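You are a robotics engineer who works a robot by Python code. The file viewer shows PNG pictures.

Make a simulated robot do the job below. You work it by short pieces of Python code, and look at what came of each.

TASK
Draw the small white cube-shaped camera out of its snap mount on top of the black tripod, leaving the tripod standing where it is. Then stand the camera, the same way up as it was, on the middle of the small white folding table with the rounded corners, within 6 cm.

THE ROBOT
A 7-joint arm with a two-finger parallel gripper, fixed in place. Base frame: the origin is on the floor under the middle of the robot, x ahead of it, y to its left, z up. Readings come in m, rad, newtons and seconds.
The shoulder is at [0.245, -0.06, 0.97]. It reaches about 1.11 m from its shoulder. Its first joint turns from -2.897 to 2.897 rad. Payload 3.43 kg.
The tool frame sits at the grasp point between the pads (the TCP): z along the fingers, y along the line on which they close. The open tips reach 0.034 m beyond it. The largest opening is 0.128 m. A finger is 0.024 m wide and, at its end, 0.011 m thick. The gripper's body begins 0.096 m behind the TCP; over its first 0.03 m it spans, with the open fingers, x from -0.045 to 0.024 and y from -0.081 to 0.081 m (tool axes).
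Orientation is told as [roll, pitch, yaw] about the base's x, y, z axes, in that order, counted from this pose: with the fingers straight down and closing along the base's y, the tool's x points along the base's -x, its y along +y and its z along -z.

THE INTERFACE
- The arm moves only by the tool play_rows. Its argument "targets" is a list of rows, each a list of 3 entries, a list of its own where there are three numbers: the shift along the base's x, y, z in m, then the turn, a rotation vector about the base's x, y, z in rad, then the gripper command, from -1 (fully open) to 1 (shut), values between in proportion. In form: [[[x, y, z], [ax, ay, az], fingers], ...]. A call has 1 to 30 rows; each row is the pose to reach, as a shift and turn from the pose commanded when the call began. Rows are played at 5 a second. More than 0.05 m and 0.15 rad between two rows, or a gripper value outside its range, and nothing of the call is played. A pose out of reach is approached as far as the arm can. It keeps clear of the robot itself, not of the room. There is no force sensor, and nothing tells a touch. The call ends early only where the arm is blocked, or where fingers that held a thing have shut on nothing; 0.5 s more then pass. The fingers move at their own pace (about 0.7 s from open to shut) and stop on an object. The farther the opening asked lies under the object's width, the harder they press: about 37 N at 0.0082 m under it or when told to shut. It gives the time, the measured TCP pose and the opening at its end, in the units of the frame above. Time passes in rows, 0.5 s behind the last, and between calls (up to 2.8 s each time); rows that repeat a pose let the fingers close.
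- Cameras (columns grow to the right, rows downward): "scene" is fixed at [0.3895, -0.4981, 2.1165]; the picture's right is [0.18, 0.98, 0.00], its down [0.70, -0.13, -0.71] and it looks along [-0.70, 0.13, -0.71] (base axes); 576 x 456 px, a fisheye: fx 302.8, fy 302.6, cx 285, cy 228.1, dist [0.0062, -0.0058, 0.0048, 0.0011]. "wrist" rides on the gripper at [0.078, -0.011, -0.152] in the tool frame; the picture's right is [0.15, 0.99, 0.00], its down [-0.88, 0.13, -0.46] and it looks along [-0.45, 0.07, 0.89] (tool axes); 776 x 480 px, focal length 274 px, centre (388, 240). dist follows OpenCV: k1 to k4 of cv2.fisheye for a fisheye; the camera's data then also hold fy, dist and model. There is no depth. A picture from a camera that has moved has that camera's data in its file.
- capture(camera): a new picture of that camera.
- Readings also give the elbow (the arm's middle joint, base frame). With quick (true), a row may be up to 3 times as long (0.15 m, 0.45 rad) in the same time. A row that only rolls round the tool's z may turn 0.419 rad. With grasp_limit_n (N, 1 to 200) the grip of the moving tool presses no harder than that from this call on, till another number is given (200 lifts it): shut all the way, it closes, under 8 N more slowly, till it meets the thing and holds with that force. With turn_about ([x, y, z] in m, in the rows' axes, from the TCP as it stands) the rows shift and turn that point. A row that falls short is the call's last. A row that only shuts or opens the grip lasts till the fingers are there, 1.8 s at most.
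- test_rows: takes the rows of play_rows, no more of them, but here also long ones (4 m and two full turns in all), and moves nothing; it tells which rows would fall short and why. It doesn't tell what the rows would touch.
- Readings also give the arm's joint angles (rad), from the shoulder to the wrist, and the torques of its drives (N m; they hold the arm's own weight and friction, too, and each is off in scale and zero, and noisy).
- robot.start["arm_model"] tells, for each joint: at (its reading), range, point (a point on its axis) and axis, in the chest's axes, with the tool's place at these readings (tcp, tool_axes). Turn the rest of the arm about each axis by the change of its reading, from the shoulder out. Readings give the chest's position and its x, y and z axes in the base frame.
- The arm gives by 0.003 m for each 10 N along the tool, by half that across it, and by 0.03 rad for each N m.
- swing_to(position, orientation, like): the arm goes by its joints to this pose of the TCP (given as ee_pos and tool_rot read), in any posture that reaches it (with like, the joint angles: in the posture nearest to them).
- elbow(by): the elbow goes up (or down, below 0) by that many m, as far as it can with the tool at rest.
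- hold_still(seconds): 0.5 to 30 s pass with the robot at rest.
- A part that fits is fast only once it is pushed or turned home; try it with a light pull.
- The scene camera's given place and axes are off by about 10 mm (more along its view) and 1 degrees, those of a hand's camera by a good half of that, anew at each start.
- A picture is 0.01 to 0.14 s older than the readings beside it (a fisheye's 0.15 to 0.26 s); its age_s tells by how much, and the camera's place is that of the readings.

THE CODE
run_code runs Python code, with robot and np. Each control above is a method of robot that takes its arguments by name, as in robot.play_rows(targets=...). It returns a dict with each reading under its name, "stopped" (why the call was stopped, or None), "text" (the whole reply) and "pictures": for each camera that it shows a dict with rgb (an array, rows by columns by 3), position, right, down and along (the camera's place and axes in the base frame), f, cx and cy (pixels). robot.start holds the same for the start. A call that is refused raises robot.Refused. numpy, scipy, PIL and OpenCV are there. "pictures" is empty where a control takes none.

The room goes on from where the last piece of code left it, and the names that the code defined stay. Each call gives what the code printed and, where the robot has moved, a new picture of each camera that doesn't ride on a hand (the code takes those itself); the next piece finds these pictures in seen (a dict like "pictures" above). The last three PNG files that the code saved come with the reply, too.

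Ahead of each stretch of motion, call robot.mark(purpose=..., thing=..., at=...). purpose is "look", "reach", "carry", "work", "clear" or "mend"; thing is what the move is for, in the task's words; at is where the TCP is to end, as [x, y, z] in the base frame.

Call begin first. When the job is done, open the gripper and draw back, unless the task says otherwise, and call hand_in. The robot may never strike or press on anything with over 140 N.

Request:
begin()

```text
The code runs in /workdir/runs/start0.
time_s: 0.0
ee_pos: [0.7121, -0.1008, 1.2468]
tool_rot: [-0.003, 0.002, -0.001]
grip_width: 0.1279
joint angles: [0.126, 0.019, 0.035, 1.45, -0.009, 1.66, -0.082]
joint torques: [0.59, -14.38, -0.55, -10.76, 0.04, 0.05, 0.0]
elbow: [0.2939, -0.0654, 1.4257]
chest position: [0.2578, 0.0008, 0.9659]
chest axes: [[0.9999, 0.0, -0.0137], [0.0, 1.0, 0.0], [0.0137, 0.0, 0.9999]]
at 0 s; pictures: scene
```

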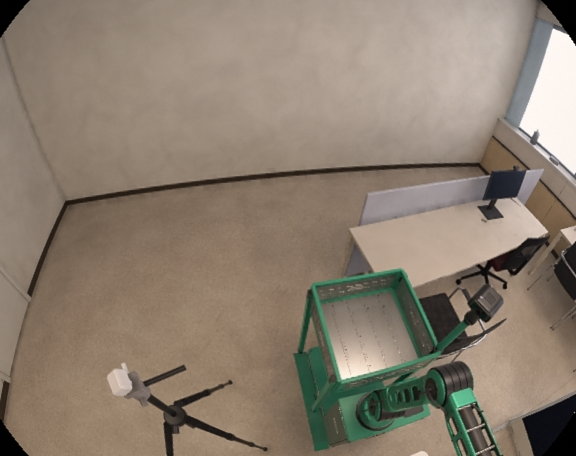

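```python
from PIL import Image
import cv2, json
s=robot.start
for k,v in s.items():
    if k!='pictures': print(k,v)
p=s['pictures']['scene']
print({k:v for k,v in p.items() if k!='rgb'})
w=robot.capture(camera='wrist')
print(w['text'])
pw=w['pictures']['wrist']
print({k:v for k,v in pw.items() if k!='rgb'})
Image.fromarray(pw['rgb']).save('w0.png')
Image.fromarray(p['rgb']).resize((1728,1368),Image.LANCZOS).save('s0.png')
Image.fromarray(p['rgb'][340:456,80:280]).resize((1400,812),Image.LANCZOS).save('s0c.png')
```

```text
stopped None
text time_s: 0.0
ee_pos: [0.7121, -0.1008, 1.2468]
tool_rot: [-0.003, 0.002, -0.001]
grip_width: 0.1279
joint angles: [0.126, 0.019, 0.035, 1.45, -0.009, 1.66, -0.082]
joint torques: [0.59, -14.38, -0.55, -10.76, 0.04, 0.05, 0.0]
elbow: [0.2939, -0.0654, 1.4257]
chest position: [0.2578, 0.0008, 0.9659]
chest axes: [[0.9999, 0.0, -0.0137], [0.0, 1.0, 0.0], [0.0137, 0.0, 0.9999]]
time_s 0.0
ee_pos [0.7121, -0.1008, 1.2468]
tool_rot [-0.003, 0.002, -0.001]
grip_width 0.1279
joint angles [0.126, 0.019, 0.035, 1.45, -0.009, 1.66, -0.082]
joint torques [0.59, -14.38, -0.55, -10.76, 0.04, 0.05, 0.0]
elbow [0.2939, -0.0654, 1.4257]
chest position [0.2578, 0.0008, 0.9659]
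chest axes [[0.9999, 0.0, -0.0137], [0.0, 1.0, 0.0], [0.0137, 0.0, 0.9999]]
arm_model {'at': [0.12619, 0.01902, 0.03421, 1.44967, -0.00925, 1.65998, -0.08255], 'range': [[-2.86234, 2.86234], [-1.46608, 2.05949], [-2.56563, 2.56563], [0.03491, 2.56563], [-1.46608, 1.46608], [-2.00713, 2.00713], [-3.00197, 3.00197]], 'point': [[-0.0113, -0.06, -0.1465], [-0.0133, -0.06, 0.0035], [-0.0126, -0.0603, 0.1402], [0.0303, -0.0649, 0.459], [0.34, -0.0936, 0.5369], [0.4254, -0.1006, 0.5468], [0.4272, -0.1007, 0.4769]], 'axis': [[0.0137, 0.0, -0.9999], [0.1258, 0.9921, 0.0017], [0.0052, -0.0024, 1.0], [0.0918, 0.9958, 0.0019], [0.1152, -0.0087, -0.9933], [0.0825, 0.9966, 0.0008], [0.0265, -0.0014, -0.9996]], 'slides': [False, False, False, False, False, False, False], 'tcp': [0.432, -0.101, 0.2959], 'tool_axes': [[-0.9996, 0.0, -0.0265], [0.0001, 1.0, -0.0014], [0.0265, -0.0014, -0.9996]]}
{'position': array([ 0.3895, -0.4981,  2.1165]), 'right': array([0.18  , 0.9837, 0.    ]), 'down': array([ 0.6959, -0.1273, -0.7068]), 'along': array([-0.6953,  0.1272, -0.7074]), 'f': 302.8, 'cx': 285.0, 'cy': 228.1, 'fy': 302.6, 'dist': array([ 0.0062, -0.0058,  0.0048,  0.0011]), 'model': 'fisheye', 'age_s': 0.162}
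taken
{'position': array([ 0.6361, -0.1126,  1.3995]), 'right': array([-0.1482,  0.9889, -0.0015]), 'down': array([0.8809, 0.1328, 0.4544]), 'along': array([ 0.4496,  0.0661, -0.8908]), 'f': 274.1, 'cx': 388.0, 'cy': 240.0, 'age_s': 0.043}
at 0 s; pictures: w0.png, s0.png, s0c.png
```

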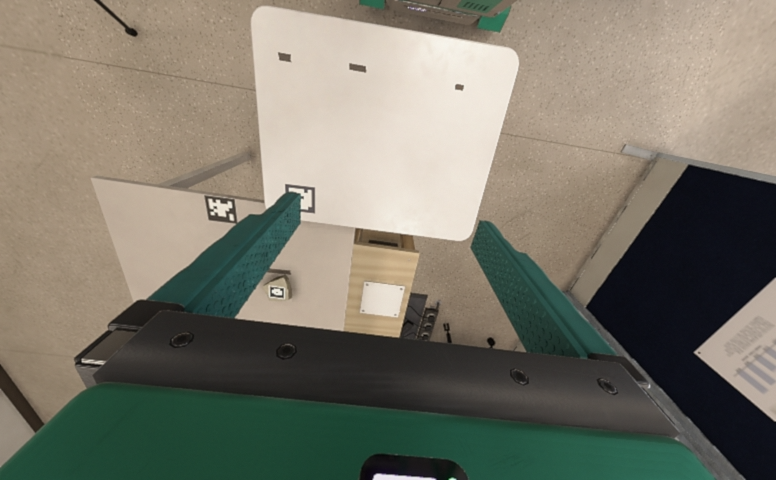

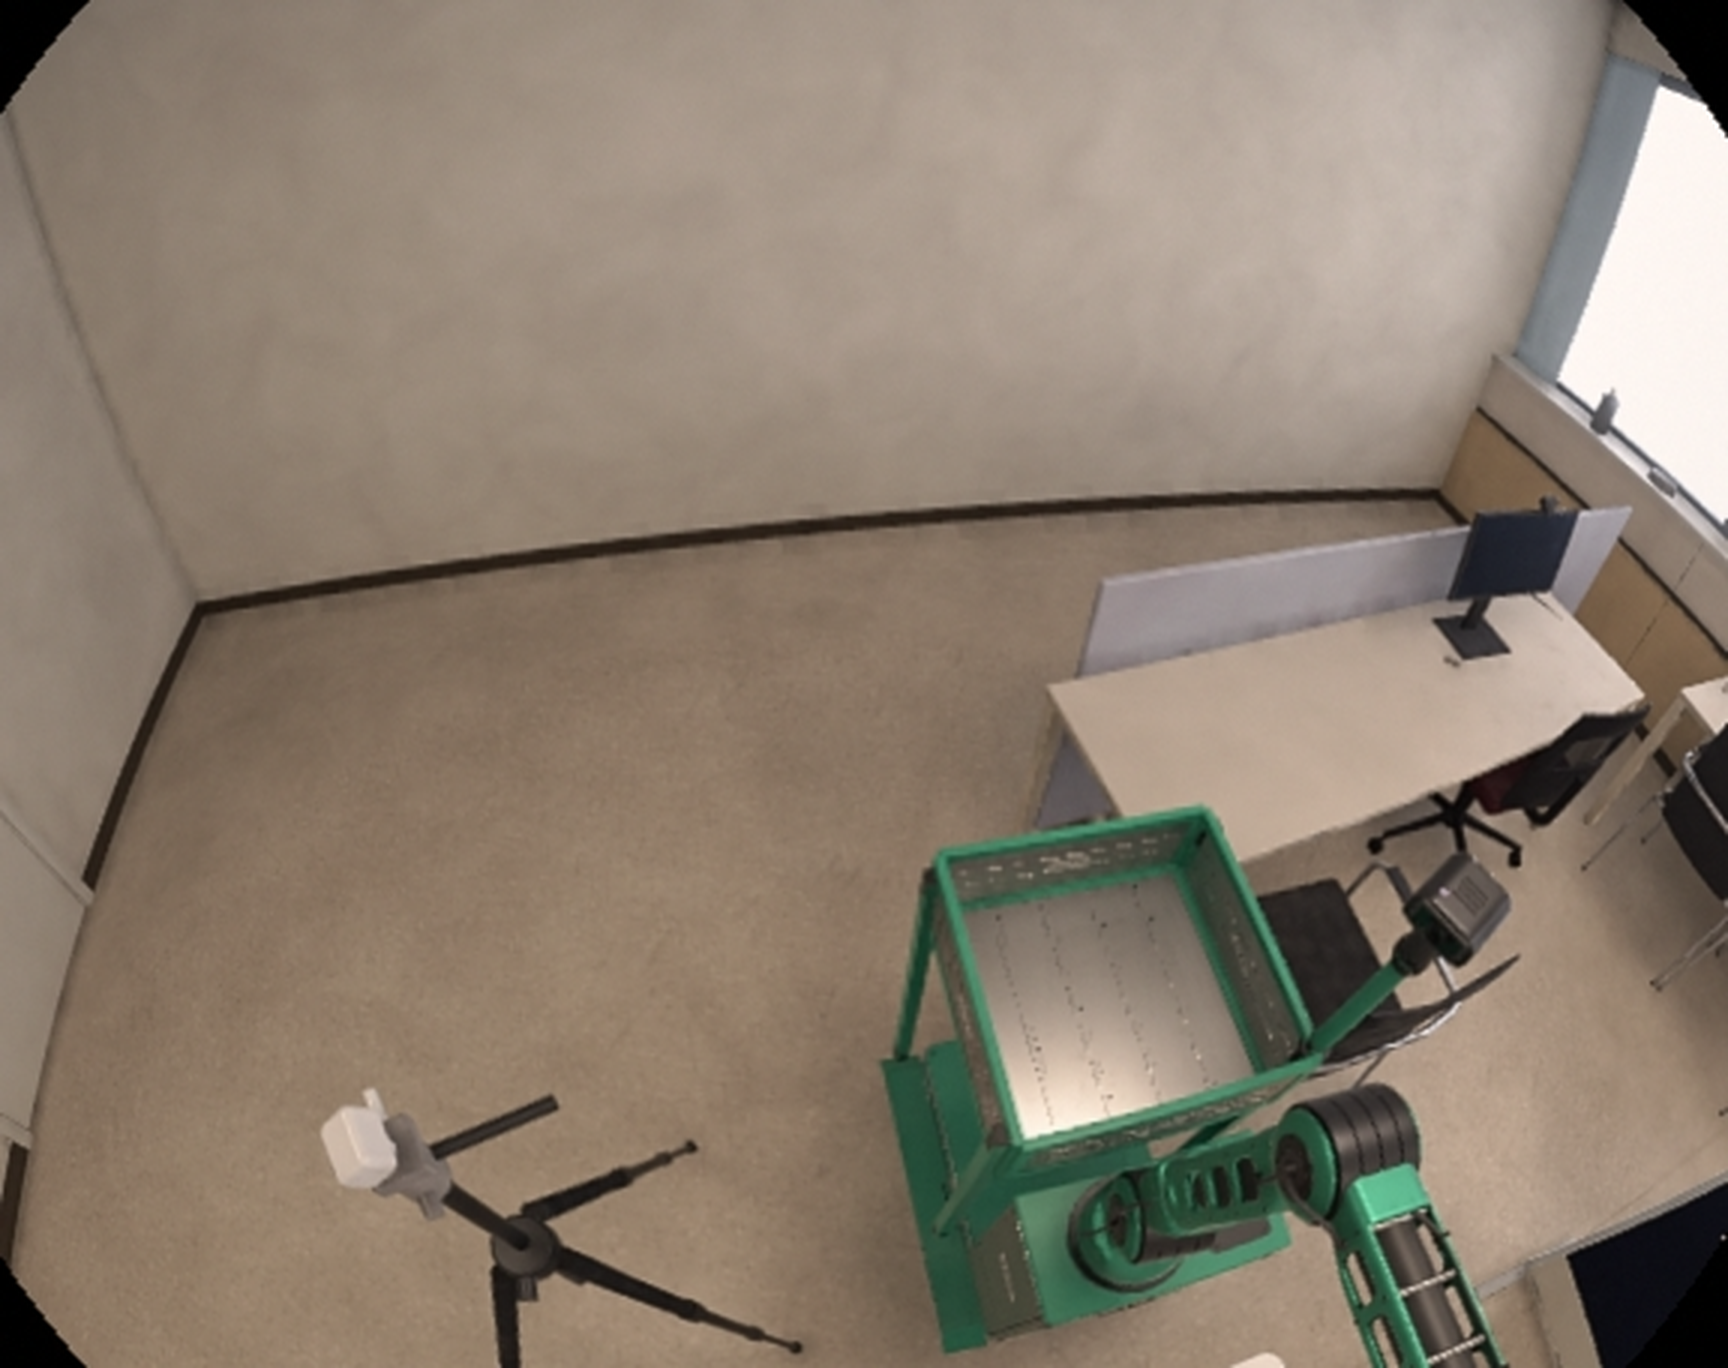

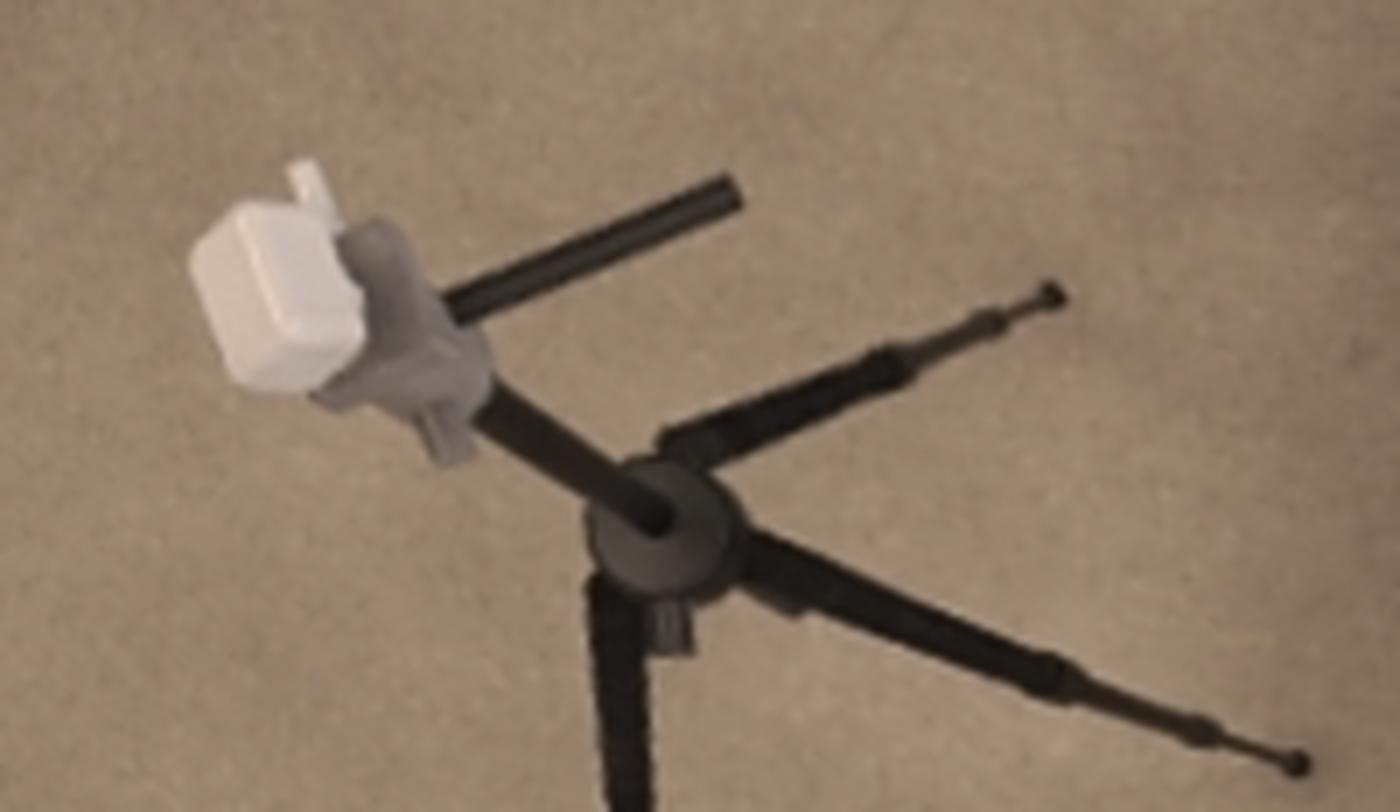

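```python
def ray(p,u,v):
    if p.get('model')=='fisheye':
        K=np.array([[p['f'],0,p['cx']],[0,p['fy'],p['cy']],[0,0,1]])
        xy=cv2.fisheye.undistortPoints(np.array([[[u,v]]],float),K,np.array(p['dist']).reshape(4,1))[0,0]
    else:
        xy=np.array([(u-p['cx'])/p['f'],(v-p['cy'])/p['f']])
    d=xy[0]*p['right']+xy[1]*p['down']+p['along']
    return np.array(p['position']),d/np.linalg.norm(d)
def atz(p,u,v,z):
    o,d=ray(p,u,v); return o+d*(z-o[2])/d[2]
def proj(p,X):
    X=np.atleast_2d(X)-p['position']
    c=np.stack([X@p['right'],X@p['down'],X@p['along']],1)
    if p.get('model')=='fisheye':
        K=np.array([[p['f'],0,p['cx']],[0,p['fy'],p['cy']],[0,0,1]])
        return cv2.fisheye.distortPoints((c[:,:2]/c[:,2:])[None],K,np.array(p['dist']).reshape(4,1))[0]
    return c[:,:2]/c[:,2:]*p['f']+[p['cx'],p['cy']]
np.set_printoptions(precision=4,suppress=True)
S0=p;W0=pw
def cc(x,y): return (80+(x+.5)/7-.5,340+(y+.5)/7-.5)
f1=atz(p,*cc(1052,295),0.01); f2=atz(p,*cc(1297,763),0.01)
print(f1,f2,np.linalg.norm(f1-f2))
print('wrist foot',atz(pw,132,32,0.01))
m=(f1+f2)/2; d=f2-f1; n=np.array([d[1],-d[0],0]); n/=np.linalg.norm(n)
c=m+n*np.linalg.norm(d)/2/np.sqrt(3); print('centre',c)
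for name,uv in dict(hub=(660,520),coltop=(485,400),cubetop=(235,295),cubec=(275,300),handleend=(735,190)).items():
    o,dd=ray(p,*cc(*uv))
    t=((c-o)[:2]@dd[:2])/(dd[:2]@dd[:2])
    print(name,o+t*dd,t)
for z in (0.5,0.6,0.7,0.75):
    print(z,[atz(pw,u,v,z) for u,v in [(250,3),(522,48),(472,241),(265,218)]], atz(p,421,452,z))
```

```text
[-0.2592 -0.7704  0.01  ] [ 0.2477 -0.6024  0.01  ] 0.534076465821203
wrist foot [ 0.5455 -1.1914  0.01  ]
centre [ 0.0428 -0.8328  0.01  ]
hub [ 0.1373 -0.8931  0.9125] 1.2919624041161635
coltop [ 0.132  -0.8912  1.1745] 1.052690302347393
cubetop [ 0.154  -0.8982  1.405 ] 0.849579384388603
cubec [ 0.1467 -0.8962  1.3767] 0.8744462892116731
handleend [ 0.0068 -0.7848  1.1057] 1.1181610788526066
0.5 [array([ 0.4696, -0.4958,  0.5   ]), array([0.4577, 0.2268, 0.5   ]), array([1.048 , 0.2612, 0.5   ]), array([ 1.0685, -0.4896,  0.5   ])] [0.5131 0.1839 0.5   ]
0.6 [array([ 0.4881, -0.4532,  0.6   ]), array([0.4776, 0.1891, 0.6   ]), array([1.0022, 0.2196, 0.6   ]), array([ 1.0204, -0.4477,  0.6   ])] [0.5055 0.1417 0.6   ]
0.7 [array([ 0.5066, -0.4106,  0.7   ]), array([0.4974, 0.1514, 0.7   ]), array([0.9564, 0.1781, 0.7   ]), array([ 0.9723, -0.4057,  0.7   ])] [0.4978 0.0995 0.7   ]
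0.75 [array([ 0.5159, -0.3893,  0.75  ]), array([0.5073, 0.1325, 0.75  ]), array([0.9335, 0.1573, 0.75  ]), array([ 0.9483, -0.3848,  0.75  ])] [0.494  0.0784 0.75  ]
at 0 s; pictures: none, as the robot has not moved
```

```python
ims=[robot.capture(camera='scene')['pictures']['scene']['rgb'].astype(float) for i in range(8)]
print(np.abs(ims[0]-ims[1]).mean())
av=np.mean(ims,0)
cr=av[352:420,98:196]
cr=np.clip((cr-20)*1.3,0,255).astype(np.uint8)
Image.fromarray(cr).resize((98*14,68*14),Image.BICUBIC).save('s1c.png')
for uv in [(188,260),(240,200),(292,335),(238,390)]:
    print(atz(S0,*cc(*uv),1.41))
from scipy.spatial.transform import Rotation as Ro
from scipy.optimize import least_squares
am=s['arm_model']; CP=np.array(s['chest position']); CA=np.array(s['chest axes']).T
q0=np.array(am['at']); rng=np.array(am['range'])
def fk(q,full=False):
    R=np.eye(3); t=np.zeros(3); pts=[]
    for i in range(7):
        a=np.array(am['axis'][i]); a/=np.linalg.norm(a); pt=np.array(am['point'][i])
        pts.append(CP+CA@(R@pt+t))
        Ri=Ro.from_rotvec(a*(q[i]-q0[i])).as_matrix()
        t=R@(pt-Ri@pt)+t; R=R@Ri
    P=CP+CA@(R@np.array(am['tcp'])+t); RR=CA@R@np.array(am['tool_axes']).T
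    return (P,RR,np.array(pts)) if full else (P,RR)
print(fk(q0,True))
```

```text
0.7953762081708902
[ 0.1418 -0.9171  1.41  ]
[ 0.1176 -0.8964  1.41  ]
[ 0.1712 -0.8703  1.41  ]
[ 0.1926 -0.8917  1.41  ]
(array([ 0.6938, -0.1002,  1.2559]), array([[-0.9999,  0.0001,  0.0128],
       [ 0.    ,  1.    , -0.0014],
       [-0.0128, -0.0014, -0.9999]]), array([[ 0.2445, -0.0592,  0.8196],
       [ 0.2445, -0.0592,  0.9696],
       [ 0.2471, -0.0595,  1.1063],
       [ 0.2944, -0.0641,  1.4244],
       [ 0.6051, -0.0928,  1.4981],
       [ 0.6906, -0.0998,  1.5068],
       [ 0.6915, -0.0999,  1.4369]]))
at 0 s; pictures: s1c.png
```

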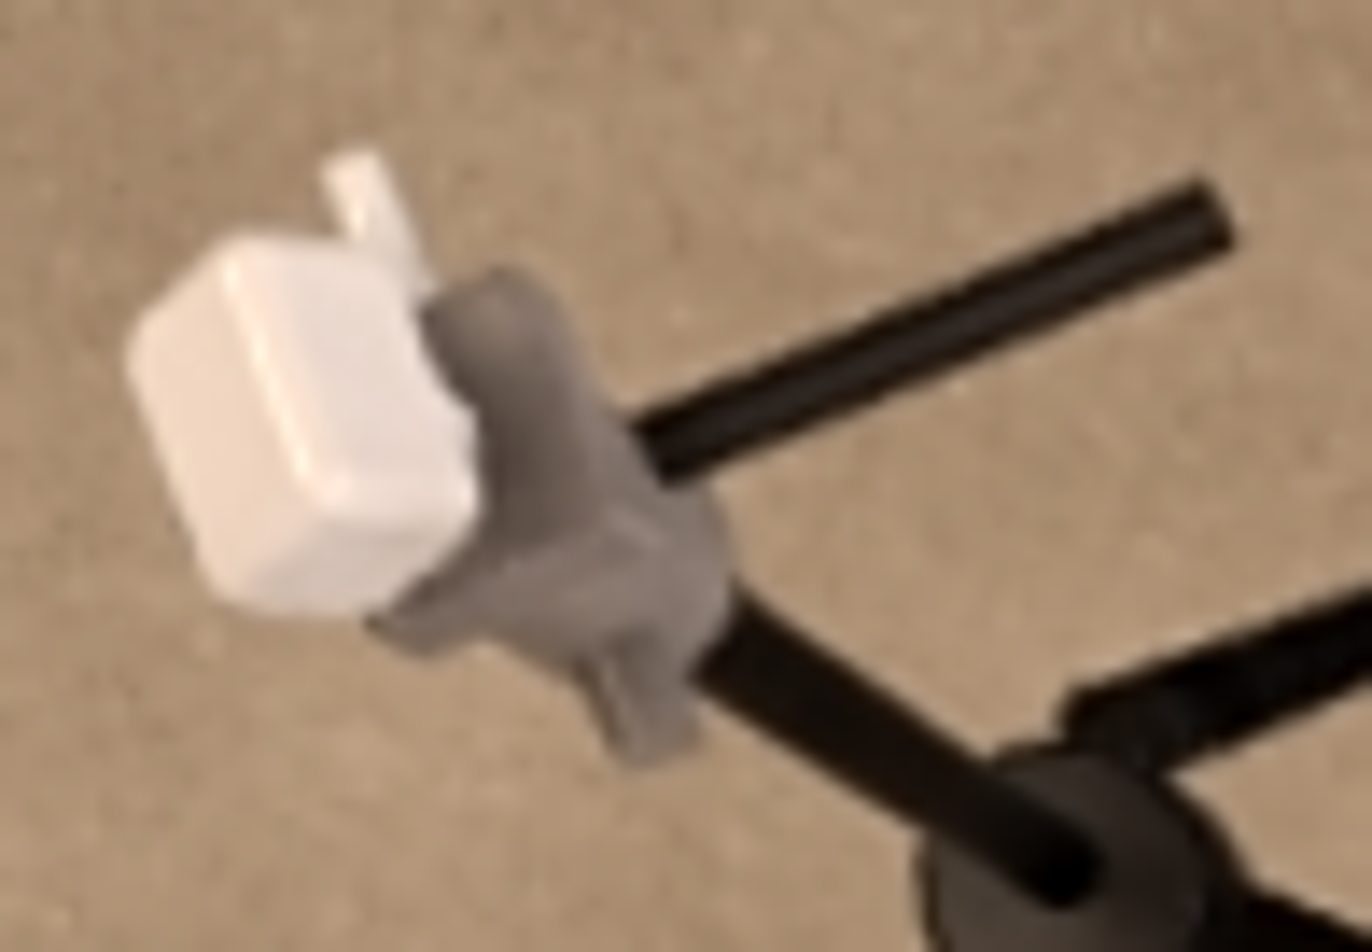

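```python
def c14(x,y): return (98+(x+.5)/14-.5,352+(y+.5)/14-.5)
# corners: signs in (a,b,c) frame; a long top edge (toward +x), b toward the robot, c up
obs={(1,1,1):(320,495),(-1,1,1):(228,222),(-1,-1,1):(115,350),(1,-1,1):(212,618),(1,1,-1):(492,505),(1,-1,-1):(372,625),(-1,1,-1):(395,245)}
keys=list(obs); uv=np.array([c14(*obs[k]) for k in keys])
o,d=ray(S0,*c14(305,425))
def res(x):
    R=Ro.from_rotvec(x[:3]).as_matrix(); h=x[3:6]; c=x[6:9]
    X=np.array([c+R@(np.array(k)*h) for k in keys])
    return np.r_[(proj(S0,X)-uv).ravel(),(np.linalg.norm(c-o)-0.87)*1000]
r=least_squares(res,np.r_[0,0,0.4,.025,.025,.025,o+d*.87])
print(r.x,r.fun); print(Ro.from_rotvec(r.x[:3]).as_matrix().T)
```

```text
[ 0.5431  0.1048  0.4186  0.0298  0.0237  0.0196  0.1471 -0.8938  1.3806] [ 0.1748 -0.0241 -0.0136  0.0837  0.1784  0.0185 -0.3455 -0.0549  0.0035
  0.044   0.1658  0.0317 -0.1639 -0.0992 -0.    ]
[[ 0.9106  0.4132  0.0126]
 [-0.3585  0.7742  0.5217]
 [ 0.2058 -0.4795  0.8531]]
at 0 s; pictures: none, as the robot has not moved
```

```python
R00=np.diag([-1.,1,-1])
def Rof(rpy): return Ro.from_euler('xyz',rpy).as_matrix()@R00
def rpyof(R): return Ro.from_matrix(R@R00.T).as_euler('xyz')
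Pm,Rm=fk(q0)
dR=Rm.T@Rof(s['tool_rot']); dP=Rm.T@(np.array(s['ee_pos'])-Pm)
print(dP)
def fk2(q):
    P,R=fk(q); return P+R@dP,R@dR
def Rhp(head,pitch,top=True):
    h=np.radians(head);p=np.radians(pitch)
    z=np.array([np.cos(h)*np.cos(p),np.sin(h)*np.cos(p),-np.sin(p)])
    x=np.array([np.cos(h)*np.sin(p),np.sin(h)*np.sin(p),np.cos(p)])*(1 if top else -1)
    return np.stack([x,np.cross(z,x),z],1)
def ik(P,R,qi,w=0.002):
    qi=np.clip(qi,rng[:,0]+1e-3,rng[:,1]-1e-3)
    def f(q):
        p,r=fk2(q); return np.r_[p-P,0.3*Ro.from_matrix(r@R.T).as_rotvec(),w*(q-qi)]
    r=least_squares(f,qi,bounds=(rng[:,0],rng[:,1]))
    return r.x,np.linalg.norm(r.fun[:6])
C=np.array([0.147,-0.894,1.381])
for pit in (30,35,40,45,50,55):
    R=Rhp(-65.6,pit)
    print(pit,*ik(C-0.015*R[:,2],R,np.array([1.8,0.8,0,0.5,0,1.2,2.5])))
for hd in (-90,-60,-30,0,30,60,90):
    for q7 in (2.5,-2.5):
        q,e=ik(np.array([0.73,-0.12,0.73]),Rhp(hd,15),np.array([0.3,0.9,0,2.2,0,-1.2,q7]))
        print(hd,q,round(e,4))
```

```text
[-0.0182 -0.0006  0.0093]
30 [1.9405 0.7844 0.6603 0.1936 0.0006 1.3078 2.6101] 0.003215844728131608
35 [1.9205 0.7736 0.6025 0.1929 0.0011 1.3501 2.6271] 0.018970979160013276
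40 [1.9004 0.7645 0.5466 0.1929 0.0011 1.3919 2.6405] 0.03487678814170763
45 [1.8798 0.7569 0.4921 0.1929 0.0011 1.4334 2.6502] 0.05087823949464504
50 [1.8587 0.7509 0.4382 0.1928 0.0011 1.4748 2.6566] 0.06692484138818612
55 [1.8371 0.7462 0.3847 0.1928 0.0011 1.516  2.6597] 0.08296903676739009
-90 [ 0.3895  1.1182  0.0654  2.5656 -1.4661 -2.0071  2.1542] 0.2481
-90 [-0.5195  1.0824  0.0088  1.9113  1.344   0.5426 -1.5799] 0.0
-60 [ 0.1368  1.0852 -0.0822  2.5656 -1.4661 -2.0071  2.0882] 0.1261
-60 [-0.6997  1.05   -0.1173  2.3083  1.1759  0.0335 -1.3412] 0.0
-30 [-0.2131  1.1393 -0.345   2.5656 -1.4661 -2.0071  2.1923] 0.0212
-30 [-1.4445  1.8457 -1.1259  2.5656  0.0673 -0.6902 -1.1251] 0.0082
0 [ 0.7985  1.2845  0.8445  2.5656  0.7766 -1.707   3.002 ] 0.0483
0 [-0.4518  1.2456 -0.6659  2.5656  0.0134 -1.8516 -2.4738] 0.0359
30 [ 1.1674  1.164   0.3838  2.4818 -1.0131 -0.308   1.1807] 0.0001
30 [ 0.2701  1.0927  0.1861  2.5656  1.4661 -2.0071 -2.1037] 0.0625
60 [ 0.9418  1.0503  0.153   2.1327 -1.1346  0.3113  1.4384] 0.0
60 [-0.0099  1.0928  0.0071  2.5656  1.4661 -2.0071 -2.1093] 0.1841
90 [ 0.7625  1.1454  0.0783  1.7107 -1.3872  0.7833  1.7009] 0.0
90 [-0.2571  1.1529 -0.1346  2.5656  1.4661 -2.0071 -2.2167] 0.3044
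at 0 s; pictures: none, as the robot has not moved
```

```python
g=W0['rgb'].astype(float).mean(2)
pts=[]
for v in range(0,24):
    row=g[v,80:140]; wgt=np.clip(np.median(row)*0.7-row,0,None)
    pts.append((80+(wgt*np.arange(60)).sum()/wgt.sum(),v))
pts=np.array(pts); k=np.polyfit(pts[:,1],pts[:,0],1); print(k)
o1,d1=ray(W0,np.polyval(k,0),0);_,d2=ray(W0,np.polyval(k,30),30)
n=np.cross(d1,d2)
for uv in [(612,570),(620,680),(630,800)]:
    o,d=ray(S0,*cc(*uv)); t=(o1-o)@n/(d@n); print(o+t*d,t,d@n/np.linalg.norm(n))
Image.fromarray(W0['rgb'][0:260,60:560]).resize((1500,780),Image.BICUBIC).save('w0c.png')
Image.fromarray(av[380:456,290:470].astype(np.uint8)).resize((1440,608),Image.BICUBIC).save('s0d.png')
```

```text
[ 1.1062 96.5942]
[ 0.2066 -0.8469  1.129 ] 1.0631024725076925 -0.303783437706872
[ 0.2431 -0.8924  0.9966] 1.1962655278637098 -0.2699675918186754
[ 0.2949 -0.9577  0.8073] 1.3907482616894702 -0.23221522731996194
at 0 s; pictures: w0c.png, s0d.png
```

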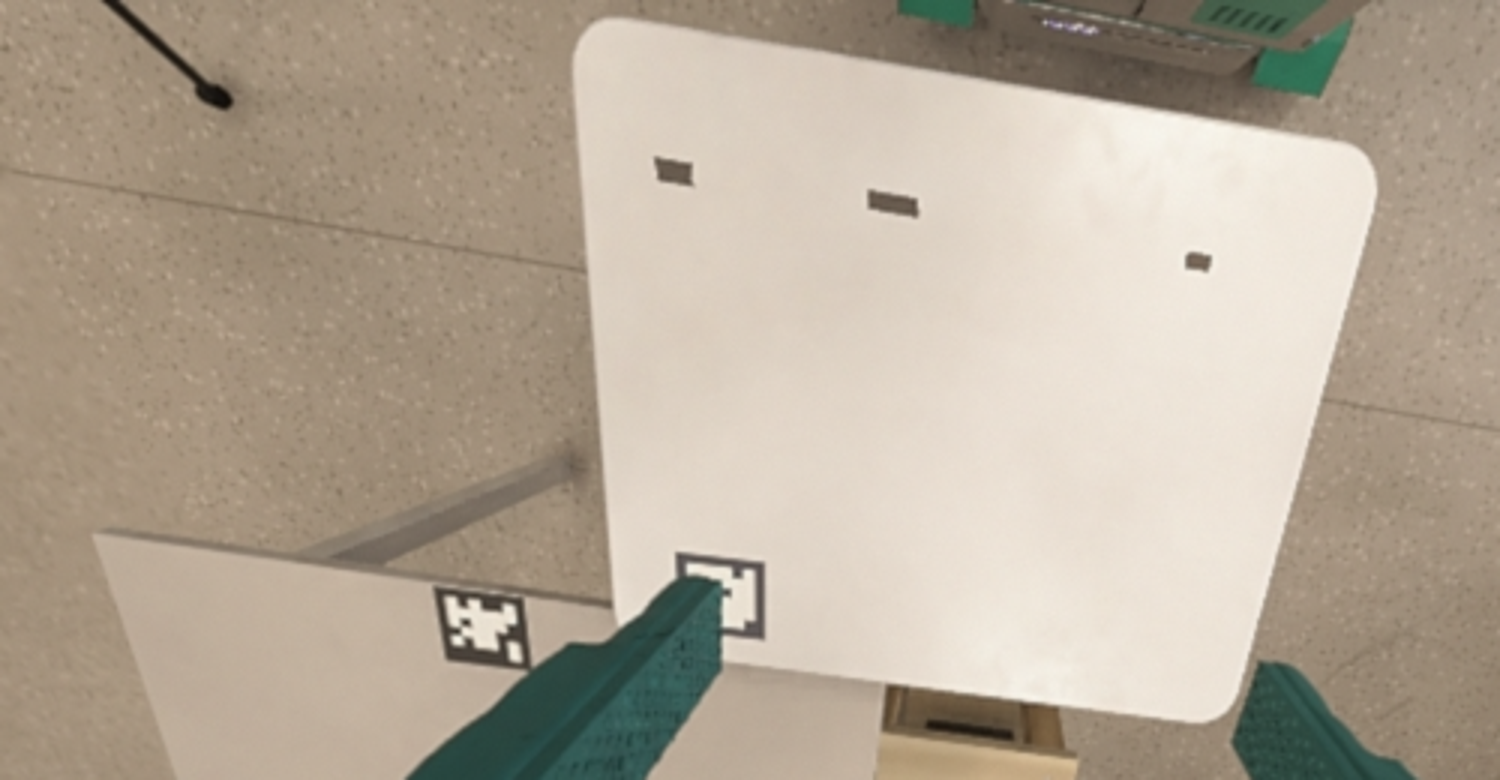

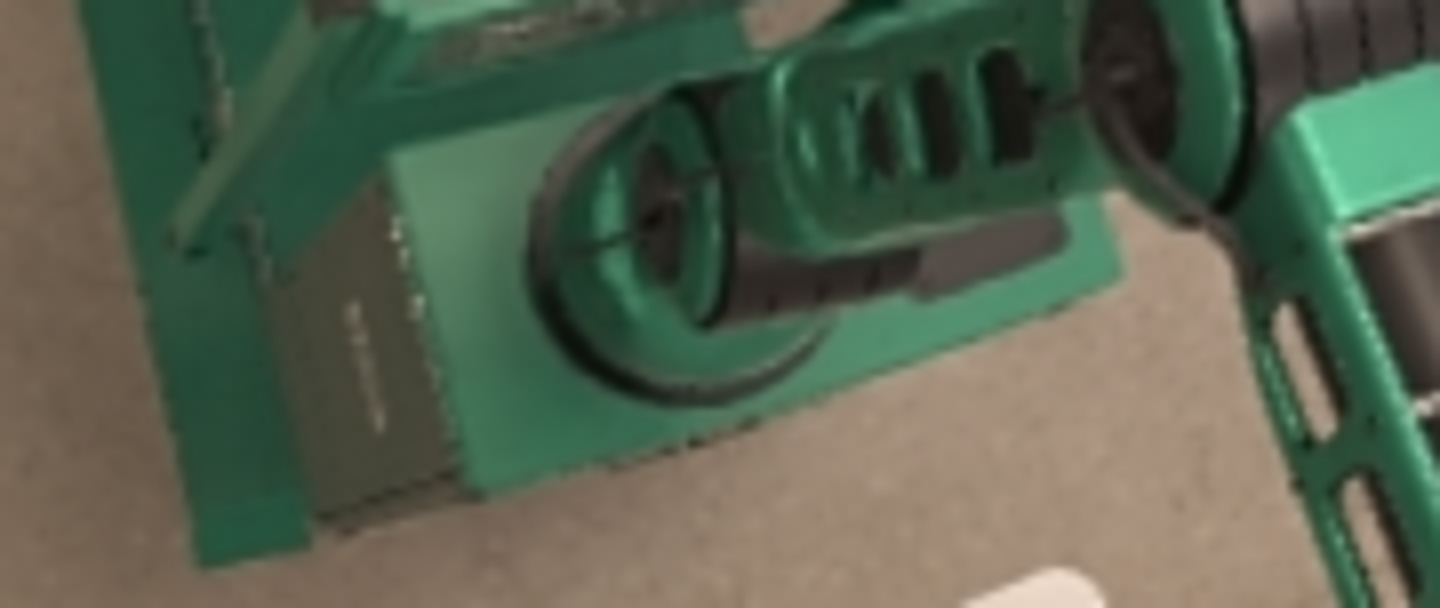

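```python
P1=np.array([0.14,-0.55,1.56]); R1=Rhp(-72,14)
for qi in ([2.0,0.2,0.4,1.2,0,0.3,2.7],[1.6,0.2,-0.4,1.2,0,0.3,2.7],[2.4,0.2,0.8,1.2,0,0.3,2.7],[1.2,0.2,-0.8,1.2,0,0.3,-2.7]):
    q,e=ik(P1,R1,np.array(qi)); print(q,e,fk(q,True)[2][3])
for Cc in ([0.19,-0.82,1.515],[0.17,-0.857,1.448]):
  for pit in (15,20,25,30,35):
    R=Rhp(-65.6,pit)
    print(pit,*ik(np.array(Cc)-0.015*R[:,2],R,np.array([1.8,0.8,0,0.5,0,1.2,2.5])))
```

```text
[ 0.6094 -0.4107 -0.9006  1.2573 -0.1744  0.883   2.9127] 8.654699040637865e-05 [0.0961 0.0048 1.3977]
[ 0.6234 -0.402  -0.9116  1.2551 -0.2147  0.8809  2.9396] 5.535352433023031e-05 [0.0996 0.0047 1.3989]
[ 2.8623  0.3421  1.4554  0.6191 -0.2534  1.3658  3.002 ] 0.07567295758014707 [ 0.1045 -0.1422  1.3973]
[ 0.7786 -0.2719 -1.0791  1.1905 -0.7206  0.8062 -3.002 ] 5.136862760193154e-05 [ 0.1451 -0.0125  1.4138]
15 [ 2.2213  0.5087  0.8049  0.6    -0.3583  0.956   2.9912] 5.639165119942659e-05
20 [ 2.0124  0.5999  0.7797  0.2879 -0.0401  1.2345  2.7337] 8.295182944900187e-05
25 [1.9375 0.6197 0.6946 0.1927 0.0014 1.3314 2.7121] 0.015582339321312314
30 [1.9188 0.6105 0.6441 0.1927 0.0013 1.3752 2.7244] 0.032164897651938355
35 [1.8993 0.6028 0.5945 0.1928 0.0013 1.4187 2.7333] 0.04883003884462323
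15 [ 2.2621  0.5226  0.7184  0.7689 -0.4626  0.7734  3.002 ] 4.6333534344921526e-05
20 [ 2.1873  0.5761  0.7649  0.6126 -0.314   0.9768  2.9062] 4.679880219274407e-05
25 [ 2.0056  0.6675  0.7349  0.308  -0.0458  1.241   2.6958] 4.656440988412707e-05
30 [1.9269 0.6954 0.6487 0.1928 0.0013 1.3479 2.6701] 0.014938946785510606
35 [1.9074 0.6862 0.5953 0.1928 0.0012 1.3907 2.683 ] 0.031203580797554576
at 0 s; pictures: none, as the robot has not moved
```

```python
big=rng.copy(); big[6]=[-5,5]; big[0]=[-4,4]
def ikq3(P,R,qi,q3):
    def f(q):
        p,r=fk2(q); return np.r_[p-P,0.3*Ro.from_matrix(r@R.T).as_rotvec(),0.3*(q[2]-q3)]
    r=least_squares(f,np.clip(qi,big[:,0]+1e-3,big[:,1]-1e-3),bounds=(big[:,0],big[:,1]))
    return r.x,round(np.linalg.norm(r.fun),4)
def fam(P,R,qi,q3s=(-0.8,-0.4,0,0.2,0.4,0.6,0.8,1.0,1.3)):
    for q3 in q3s:
        q,e=ikq3(P,R,np.array(qi),q3); print(q,e,fk(q,True)[2][3])
fam(P1,R1,[1.8,0,0,1.2,-0.4,0.5,3.0]);print()
fam(np.array([0.16,-0.58,1.54]),Rhp(-78,14),[1.8,0,0,1.2,-0.4,0.5,3.0]);print()
fam(np.array([0.135,-0.74,1.52]),Rhp(-66,20),[1.8,0.3,0,1.0,-0.4,0.5,3.0])
```

```text
[ 1.717   0.0331 -0.8     0.9356 -1.454   0.3709  3.7753] 0.0 [ 0.2087 -0.0984  1.4241]
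[ 2.0818  0.0226 -0.4     0.9494 -1.4276  0.4014  3.759 ] 0.0 [ 0.2067 -0.0936  1.4243]
[ 2.4613  0.0191  0.      0.9576 -1.4117  0.419   3.749 ] 0.0 [ 0.2055 -0.0908  1.4244]
[ 2.6526  0.0187  0.2     0.9611 -1.4048  0.4264  3.7446] 0.0 [ 0.205  -0.0896  1.4245]
[ 2.844   0.019   0.4     0.9645 -1.3979  0.4337  3.7403] 0.0 [ 0.2044 -0.0884  1.4245]
[ 3.0348  0.0201  0.6     0.9682 -1.3904  0.4414  3.7356] 0.0 [ 0.2038 -0.0871  1.4245]
[ 3.2241  0.0222  0.8     0.9725 -1.3817  0.4504  3.73  ] 0.0 [ 0.2031 -0.0856  1.4246]
[ 3.4105  0.0259  1.      0.978  -1.3704  0.4616  3.7227] 0.0 [ 0.2022 -0.0837  1.4246]
[ 3.678   0.0372  1.3     0.9911 -1.3425  0.4883  3.7047] 0.0 [ 0.1999 -0.0792  1.4246]

[ 0.8177 -0.3156 -0.7996  1.3395 -0.2167  0.7508  3.0106] 0.0003 [0.1449 0.0036 1.4118]
[ 1.7554 -0.117  -0.4     1.2381 -0.9393  0.5822  3.4745] 0.0 [ 0.2314 -0.0412  1.4266]
[ 2.2697 -0.0954 -0.      1.2048 -1.0671  0.5175  3.5556] 0.0 [ 0.2459 -0.0576  1.4272]
[ 2.516  -0.094   0.2     1.1908 -1.1154  0.4886  3.5859] 0.0 [ 0.2512 -0.0645  1.4271]
[ 2.7639 -0.0974  0.4     1.1761 -1.1633  0.4573  3.6156] 0.0 [ 0.2563 -0.0719  1.4269]
[ 3.02   -0.107   0.6     1.1587 -1.2169  0.4188  3.6484] 0.0 [ 0.2618 -0.0806  1.4264]
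[ 3.299  -0.1277  0.8     1.1341 -1.2875  0.3618  3.6906] 0.0 [ 0.2688 -0.0932  1.4253]
[ 3.6739 -0.1868  1.      1.08   -1.4263  0.225   3.7689] 0.0 [ 0.2807 -0.121   1.4215]
[ 3.9708 -0.1627  1.2958  0.9674 -1.4661  0.2407  3.8333] 0.0117 [ 0.2574 -0.1323  1.4211]

[ 1.9401  0.4865 -0.7942  0.3244 -1.4661  0.0453  4.0427] 0.0339 [ 0.1308 -0.2712  1.3589]
[ 2.0541  0.487  -0.3962  0.3295 -1.4171  0.3343  3.9721] 0.0296 [ 0.1155 -0.2706  1.3544]
[ 2.1506  0.4881  0.0051  0.3783 -1.2993  0.6337  3.8415] 0.0235 [ 0.1075 -0.2687  1.3527]
[ 2.1973  0.5011  0.2055  0.3868 -1.218   0.7819  3.7632] 0.019 [ 0.1021 -0.2704  1.3498]
[ 2.2331  0.5248  0.4052  0.3788 -1.1125  0.9371  3.6666] 0.013 [ 0.0967 -0.2753  1.3449]
[ 2.2442  0.5628  0.6025  0.3404 -0.9651  1.11    3.5344] 0.0041 [ 0.0932 -0.2865  1.3368]
[ 2.3722  0.4829  0.8     0.5671 -0.6646  1.0855  3.2381] 0.0 [ 0.0947 -0.2456  1.3598]
[ 2.471   0.4573  1.      0.68   -0.3911  1.0801  2.9956] 0.0 [ 0.0927 -0.2241  1.3686]
[2.5366 0.4734 1.3    0.725  0.1293 1.0822 2.5615] 0.0 [ 0.0882 -0.2159  1.3701]
at 0 s; pictures: none, as the robot has not moved
```

```python
Rs=Rof(s['tool_rot']); Ps=np.array(s['ee_pos'])
camT=Rs.T@(W0['position']-Ps); camA={k:Rs.T@W0[k] for k in ('right','down','along')}
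def wcam(P,R):
    d={k:R@v for k,v in camA.items()}; d.update(position=P+R@camT,f=W0['f'],cx=388.,cy=240.); return d
o,d=ray(S0,*c14(305,425))
Cs=np.array([o+d*t for t in (0.62,0.71,0.79,0.87)]); print(Cs)
for P,hd,pt in [([0.24,-0.63,1.56],-88,16),([0.22,-0.63,1.55],-84,18),([0.22,-0.62,1.56],-90,22),([0.20,-0.64,1.56],-82,22)]:
    P=np.array(P);R=Rhp(hd,pt)
    print(P,hd,pt,proj(wcam(P,R),Cs).ravel())
    fam(P,R,[2.0,0.2,0.6,1.2,0,0.7,2.8],(0.3,0.6,0.9,1.1))
```

```text
[[ 0.2162 -0.7794  1.5919]
 [ 0.191  -0.8203  1.5157]
 [ 0.1687 -0.8566  1.4481]
 [ 0.1463 -0.8929  1.3804]]
[ 0.24 -0.63  1.56] -88 16 [430.0214 112.1655 433.4105 167.9395 435.2917 198.898  436.6078 220.5575]
[ 2.0621 -0.1137  0.3     1.1825 -0.3163  0.7656  3.3296] 0.0 [ 0.2611 -0.0541  1.4269]
[ 2.4895 -0.1291  0.6     1.1605 -0.4987  0.7392  3.4587] 0.0 [ 0.2783 -0.0628  1.4259]
[ 2.9924 -0.1734  0.9     1.1079 -0.7686  0.6706  3.6531] 0.0 [ 0.3019 -0.0834  1.4229]
[ 3.5564 -0.2699  1.0983  0.9526 -1.1712  0.4771  3.9603] 0.0027 [ 0.3241 -0.1346  1.4138]
[ 0.22 -0.63  1.55] -84 18 [423.9279  93.7271 431.4206 155.2266 435.5081 188.776  438.3381 212.0043]
[ 2.2107 -0.0722  0.3     1.1311 -0.6078  0.7626  3.4579] 0.0 [ 0.2503 -0.0718  1.427 ]
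[ 2.5758 -0.0774  0.6     1.1125 -0.699   0.7401  3.5237] 0.0 [ 0.258  -0.0784  1.4266]
[ 2.962  -0.0942  0.9     1.0845 -0.8141  0.7048  3.6076] 0.0 [ 0.2672 -0.0881  1.4257]
[ 3.2596 -0.1212  1.1     1.0493 -0.9353  0.6572  3.6971] 0.0 [ 0.2763 -0.1002  1.4242]
[ 0.22 -0.62  1.56] -90 22 [407.1138  86.5546 415.6909 143.1406 420.3303 173.7481 423.5262 194.8325]
[ 2.0732 -0.0646  0.3     1.0587 -0.3353  0.9496  3.355 ] 0.0 [ 0.2503 -0.074   1.4269]
[ 2.4454 -0.0676  0.6     1.0409 -0.4619  0.9371  3.4492] 0.0 [ 0.2569 -0.0793  1.4266]
[ 2.8275 -0.0773  0.9     1.0137 -0.6023  0.9175  3.5551] 0.0 [ 0.2635 -0.0872  1.4259]
[ 3.0973 -0.0899  1.1     0.985  -0.7178  0.896   3.6437] 0.0 [ 0.2682 -0.0951  1.4252]
[ 0.2  -0.64  1.56] -82 22 [406.4244  94.9111 420.0848 153.9835 427.4001 185.6172 432.4096 207.28  ]
[ 2.2144  0.0692  0.3     0.8816 -0.7709  0.9252  3.5793] 0.0 [ 0.2116 -0.1234  1.4215]
[ 2.4672  0.0646  0.6     0.9086 -0.6875  0.9404  3.5116] 0.0 [ 0.2094 -0.1172  1.4221]
[ 2.7203  0.0663  0.9     0.932  -0.6031  0.9534  3.4442] 0.0 [ 0.2067 -0.1117  1.4226]
[ 2.8841  0.0712  1.1     0.9476 -0.5371  0.9621  3.3923] 0.0 [ 0.2043 -0.108   1.4228]
at 0 s; pictures: none, as the robot has not moved
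```

```python
def ikex(P,R,qi,ex):
    def f(q):
        p,r=fk2(q); return np.r_[p-P,0.3*Ro.from_matrix(r@R.T).as_rotvec(),(fk(q,True)[2][3][0]-ex)*.3]
    r=least_squares(f,np.clip(qi,big[:,0]+1e-3,big[:,1]-1e-3),bounds=(big[:,0],big[:,1]))
    return r.x,round(np.linalg.norm(r.fun),4)
for P,hd,pt in [([0.27,-0.66,1.57],-80,22),([0.24,-0.65,1.57],-80,23),([0.21,-0.64,1.57],-80,22)]:
    P=np.array(P);R=Rhp(hd,pt)
    print(P,hd,pt,proj(wcam(P,R),Cs).ravel())
    for ex in (0.2,0.17,0.14,0.11):
        q,e=ikex(P,R,np.array([2.4,0.3,1.2,1.0,0,1.0,2.8]),ex); print(q,e,fk(q,True)[2][3])
```

```text
[ 0.27 -0.66  1.57] -80 22 [486.0548 136.8874 480.1348 187.1738 477.0015 213.7887 474.8705 231.8902]
[2.4957 0.1706 1.3538 0.8388 0.561  0.99   2.5969] 0.0 [ 0.2    -0.1434  1.4172]
[2.5304 0.1937 1.4647 0.8376 0.6713 0.9488 2.507 ] 0.0079 [ 0.1927 -0.1458  1.4159]
[2.5752 0.2164 1.5766 0.847  0.7518 0.902  2.4431] 0.0156 [ 0.1843 -0.1466  1.4147]
[2.6041 0.2453 1.687  0.855  0.842  0.8427 2.3732] 0.0232 [ 0.1745 -0.1489  1.4128]
[ 0.24 -0.65  1.57] -80 23 [452.977  120.889  455.8096 173.2467 457.3217 201.1964 458.3553 220.3009]
[ 2.7344  0.1127  1.2253  0.9016 -0.1214  1.0542  3.1028] 0.0 [ 0.2    -0.1209  1.4208]
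[2.6587 0.194  1.5095 0.8383 0.5928 1.0153 2.5365] 0.0046 [ 0.1836 -0.1378  1.4163]
[2.6961 0.213  1.6028 0.8481 0.6678 0.9782 2.4765] 0.0125 [ 0.1765 -0.1376  1.4153]
[2.722  0.2371 1.6973 0.8571 0.7535 0.9307 2.4094] 0.0203 [ 0.1681 -0.1383  1.4138]
[ 0.21 -0.64  1.57] -80 22 [420.4281 110.1479 431.3178 164.7403 437.2358 194.4084 441.3238 214.9027]
[ 2.3905  0.1022  0.5614  0.8295 -0.7223  0.9853  3.5428] 0.0 [ 0.2    -0.1309  1.4193]
[3.0139 0.188  1.6901 0.9324 0.2759 1.0255 2.7589] 0.0 [ 0.17   -0.1103  1.4182]
[2.8209 0.2474 1.7488 0.8548 0.7266 0.9609 2.3997] 0.0063 [ 0.1581 -0.1309  1.4132]
[2.8276 0.2725 1.8244 0.8617 0.8086 0.9126 2.3361] 0.014 [ 0.1497 -0.1322  1.4113]
at 0 s; pictures: none, as the robot has not moved
```

```python
def ikq(P,R,qi,j,val):
    def f(q):
        p,r=fk2(q); return np.r_[p-P,0.3*Ro.from_matrix(r@R.T).as_rotvec(),0.3*(q[j]-val)]
    r=least_squares(f,np.clip(qi,big[:,0]+1e-3,big[:,1]-1e-3),bounds=(big[:,0],big[:,1]))
    return r.x,round(np.linalg.norm(r.fun),4)
P1=np.array([0.31,-0.665,1.575]);R1=Rhp(-95,24)
print(proj(wcam(P1,R1),Cs).ravel())
q1,e=ikq(P1,R1,np.array([2.0,0.2,0.8,1.0,0,1.0,2.8]),6,2.7);print(q1,e)
for a in np.linspace(0,1,11):
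    q=q0+(q1-q0)*a; P,R=fk2(q); u=(P1-Ps)/np.linalg.norm(P1-Ps)
    print(P,R[:,2],np.linalg.norm(np.cross(P-Ps,u)))
```

```text
[493.7007 131.8011 476.7261 174.5865 467.7792 197.1375 461.7089 212.4381]
[ 1.0379  0.2147 -0.2909  0.6171  0.693   1.1272  2.7   ] 0.0
[ 0.7121 -0.1008  1.2468] [-0.002  -0.003  -0.9999] 2.466800049081892e-06
[ 0.7324 -0.1762  1.275 ] [ 0.1132 -0.0203 -0.9933] 0.06041329084378923
[ 0.736  -0.256   1.3054] [ 0.2193 -0.0741 -0.9727] 0.10965874223825775
[ 0.7227 -0.336   1.3373] [ 0.3056 -0.161  -0.9383] 0.145176966909577
[ 0.6936 -0.4122  1.37  ] [ 0.3627 -0.274  -0.8906] 0.1656840666768658
[ 0.6506 -0.4815  1.4031] [ 0.3836 -0.404  -0.8304] 0.17100933913644628
[ 0.5962 -0.5415  1.4365] [ 0.3639 -0.5395 -0.7592] 0.1617675992129555
[ 0.5328 -0.5907  1.4703] [ 0.3032 -0.6686 -0.6789] 0.13897814060775346
[ 0.4626 -0.6282  1.5046] [ 0.2044 -0.7797 -0.5917] 0.10374728800154942
[ 0.3877 -0.6532  1.5395] [ 0.0738 -0.8627 -0.5001] 0.05710094973486221
[ 0.31  -0.665  1.575] [-0.0796 -0.91   -0.4067] 4.970766745446111e-11
at 0 s; pictures: none, as the robot has not moved
```

```python
for P1,R1 in [(np.array([0.31,-0.665,1.575]),Rhp(-95,24)),(np.array([0.30,-0.665,1.575]),Rhp(-92,24))]:
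    print(proj(wcam(P1,R1),Cs).ravel())
    fam(P1,R1,[1.8,0.2,0.5,0.8,0.5,1.1,2.7],(0,0.2,0.4,0.6,0.8))
```

```text
[493.7007 131.8011 476.7261 174.5865 467.7792 197.1375 461.7089 212.4381]
[ 1.1656  0.2534 -0.0028  0.5099  1.0033  1.0466  2.417 ] 0.008 [ 0.3053 -0.2012  1.4004]
[1.2636 0.2331 0.1963 0.5426 1.0783 0.9485 2.3596] 0.0135 [ 0.296  -0.1948  1.4036]
[1.3708 0.224  0.396  0.5609 1.1435 0.8601 2.3101] 0.0179 [ 0.2877 -0.1918  1.4054]
[1.4759 0.2255 0.5958 0.5649 1.2091 0.7714 2.2588] 0.0217 [ 0.2805 -0.1918  1.4061]
[1.5645 0.2393 0.7956 0.5487 1.2849 0.6691 2.1953] 0.025 [ 0.275  -0.1953  1.4054]
[490.6056 134.0884 476.2403 177.6053 468.6907 200.475  463.5771 215.9657]
[ 1.2314  0.2402 -0.      0.523   0.8725  1.1206  2.484 ] 0.0 [ 0.294  -0.1994  1.4024]
[1.3385 0.2138 0.198  0.5718 0.9442 1.0301 2.4291] 0.0065 [ 0.2838 -0.1901  1.4063]
[1.4597 0.1988 0.3971 0.6066 1.0017 0.9532 2.3871] 0.0115 [ 0.2746 -0.1841  1.4088]
[1.586  0.1928 0.5965 0.6312 1.0547 0.8825 2.3491] 0.0157 [ 0.2659 -0.1806  1.4103]
[1.7061 0.1969 0.7959 0.6431 1.1148 0.8089 2.3043] 0.0196 [ 0.258  -0.1798  1.4108]
at 0 s; pictures: none, as the robot has not moved
```

```python
for P1,R1 in [(np.array([0.29,-0.665,1.55]),Rhp(-90,18)),(np.array([0.28,-0.67,1.55]),Rhp(-86,19))]:
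    print(proj(wcam(P1,R1),Cs).ravel())
    fam(P1,R1,[1.8,0.1,0.5,1.0,0.2,0.9,2.9],(0,0.2,0.4,0.6,0.8,1.0))
```

```text
[490.0897 118.2155 476.4668 175.2834 469.3413 205.1327 464.5282 225.2956]
[ 1.3891 -0.0193  0.      1.1006  0.2525  0.8076  3.0158] 0.0 [ 0.2504 -0.0913  1.426 ]
[ 1.6005 -0.0203  0.2     1.102   0.235   0.8089  3.0286] 0.0 [ 0.2518 -0.0908  1.426 ]
[ 1.8138 -0.0224  0.4     1.1035  0.2147  0.8104  3.0435] 0.0 [ 0.2534 -0.0903  1.426 ]
[ 2.0309 -0.0261  0.6     1.1052  0.1883  0.8121  3.0629] 0.0 [ 0.2555 -0.0896  1.426 ]
[ 2.2562 -0.0329  0.8     1.1074  0.1492  0.8142  3.0914] 0.0 [ 0.2587 -0.0888  1.426 ]
[ 2.5024 -0.0472  1.      1.11    0.0776  0.8167  3.1438] 0.0 [ 0.2645 -0.0877  1.4259]
[490.8328 120.5417 479.3692 178.7329 473.4517 208.7714 469.4845 228.9099]
[ 1.5299 -0.007  -0.      1.0782 -0.0384  0.8457  3.1598] 0.0 [ 0.2461 -0.0975  1.4256]
[ 1.7339 -0.0071  0.2     1.0781 -0.0449  0.8456  3.1645] 0.0 [ 0.2465 -0.0975  1.4256]
[ 1.9383 -0.0075  0.4     1.078  -0.0518  0.8455  3.1696] 0.0 [ 0.247  -0.0975  1.4256]
[ 2.1433 -0.0083  0.6     1.0778 -0.0599  0.8454  3.1756] 0.0 [ 0.2476 -0.0975  1.4256]
[ 2.3499 -0.0097  0.8     1.0776 -0.0704  0.8452  3.1834] 0.0 [ 0.2484 -0.0975  1.4256]
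[ 2.5598 -0.0123  1.      1.0772 -0.0861  0.8448  3.1951] 0.0 [ 0.2496 -0.0976  1.4256]
at 0 s; pictures: none, as the robot has not moved
```

```python
P1,R1=np.array([0.29,-0.675,1.555]),Rhp(-93,20)
print(proj(wcam(P1,R1),Cs).ravel())
fam(P1,R1,[1.8,0.1,0.5,1.0,0.2,0.9,2.9],(0,0.2,0.4,0.6,0.8,1.0))
```

```text
[484.917  122.3338 470.5146 175.8487 463.1053 203.3793 458.1476 221.8007]
[ 1.3216  0.0552 -0.      0.9647  0.4531  0.879   2.8924] 0.0 [ 0.2609 -0.1237  1.4223]
[1.4883 0.0606 0.2    0.9542 0.5073 0.8717 2.8499] 0.0 [ 0.2583 -0.1265  1.422 ]
[1.6464 0.0704 0.4    0.9391 0.5748 0.8611 2.7966] 0.0 [ 0.2553 -0.1304  1.4215]
[1.7864 0.0881 0.6    0.9143 0.6693 0.8434 2.7208] 0.0 [ 0.2515 -0.1367  1.4205]
[1.8837 0.1236 0.8    0.8629 0.8234 0.8056 2.5938] 0.0 [ 0.2466 -0.1491  1.4183]
[1.8558 0.2087 1.     0.7117 1.12   0.6878 2.33  ] 0.0 [ 0.2452 -0.1807  1.4108]
at 0 s; pictures: none, as the robot has not moved
```

```python
robot.mark(purpose='reach',thing='small white cube-shaped camera',at=P1.tolist())
r=robot.swing_to(position=P1.tolist(),orientation=rpyof(R1).tolist(),like=[1.7864,0.0881,0.6,0.9143,0.6693,0.8434,2.7208])
print(r['text']); last=r
W1=robot.capture(camera='wrist')['pictures']['wrist']
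Image.fromarray(W1['rgb']).resize((1552,960),Image.BICUBIC).save('w1.png')
print(fk2(np.array(r['joint angles']))[0],fk(np.array(r['joint angles']))[0])
```

```text
time_s: 6.7
ee_pos: [0.293, -0.6753, 1.5539]
tool_rot: [0.014, 1.214, 1.527]
grip_width: 0.1279
joint angles: [1.587, 0.009, 0.192, 1.086, 0.321, 0.817, 2.993]
joint torques: [-15.16, -13.27, -11.01, -10.05, -0.54, -1.16, 0.06]
elbow: [0.253, -0.1018, 1.428]
chest position: [0.2574, 0.0007, 0.9659]
chest axes: [[0.9999, 0.0, -0.0137], [0.0, 1.0, 0.0001], [0.0137, -0.0001, 0.9999]]
[ 0.2709 -0.6772  1.5365] [ 0.2703 -0.6748  1.5567]
at 7 s; pictures: scene, w1.png
```

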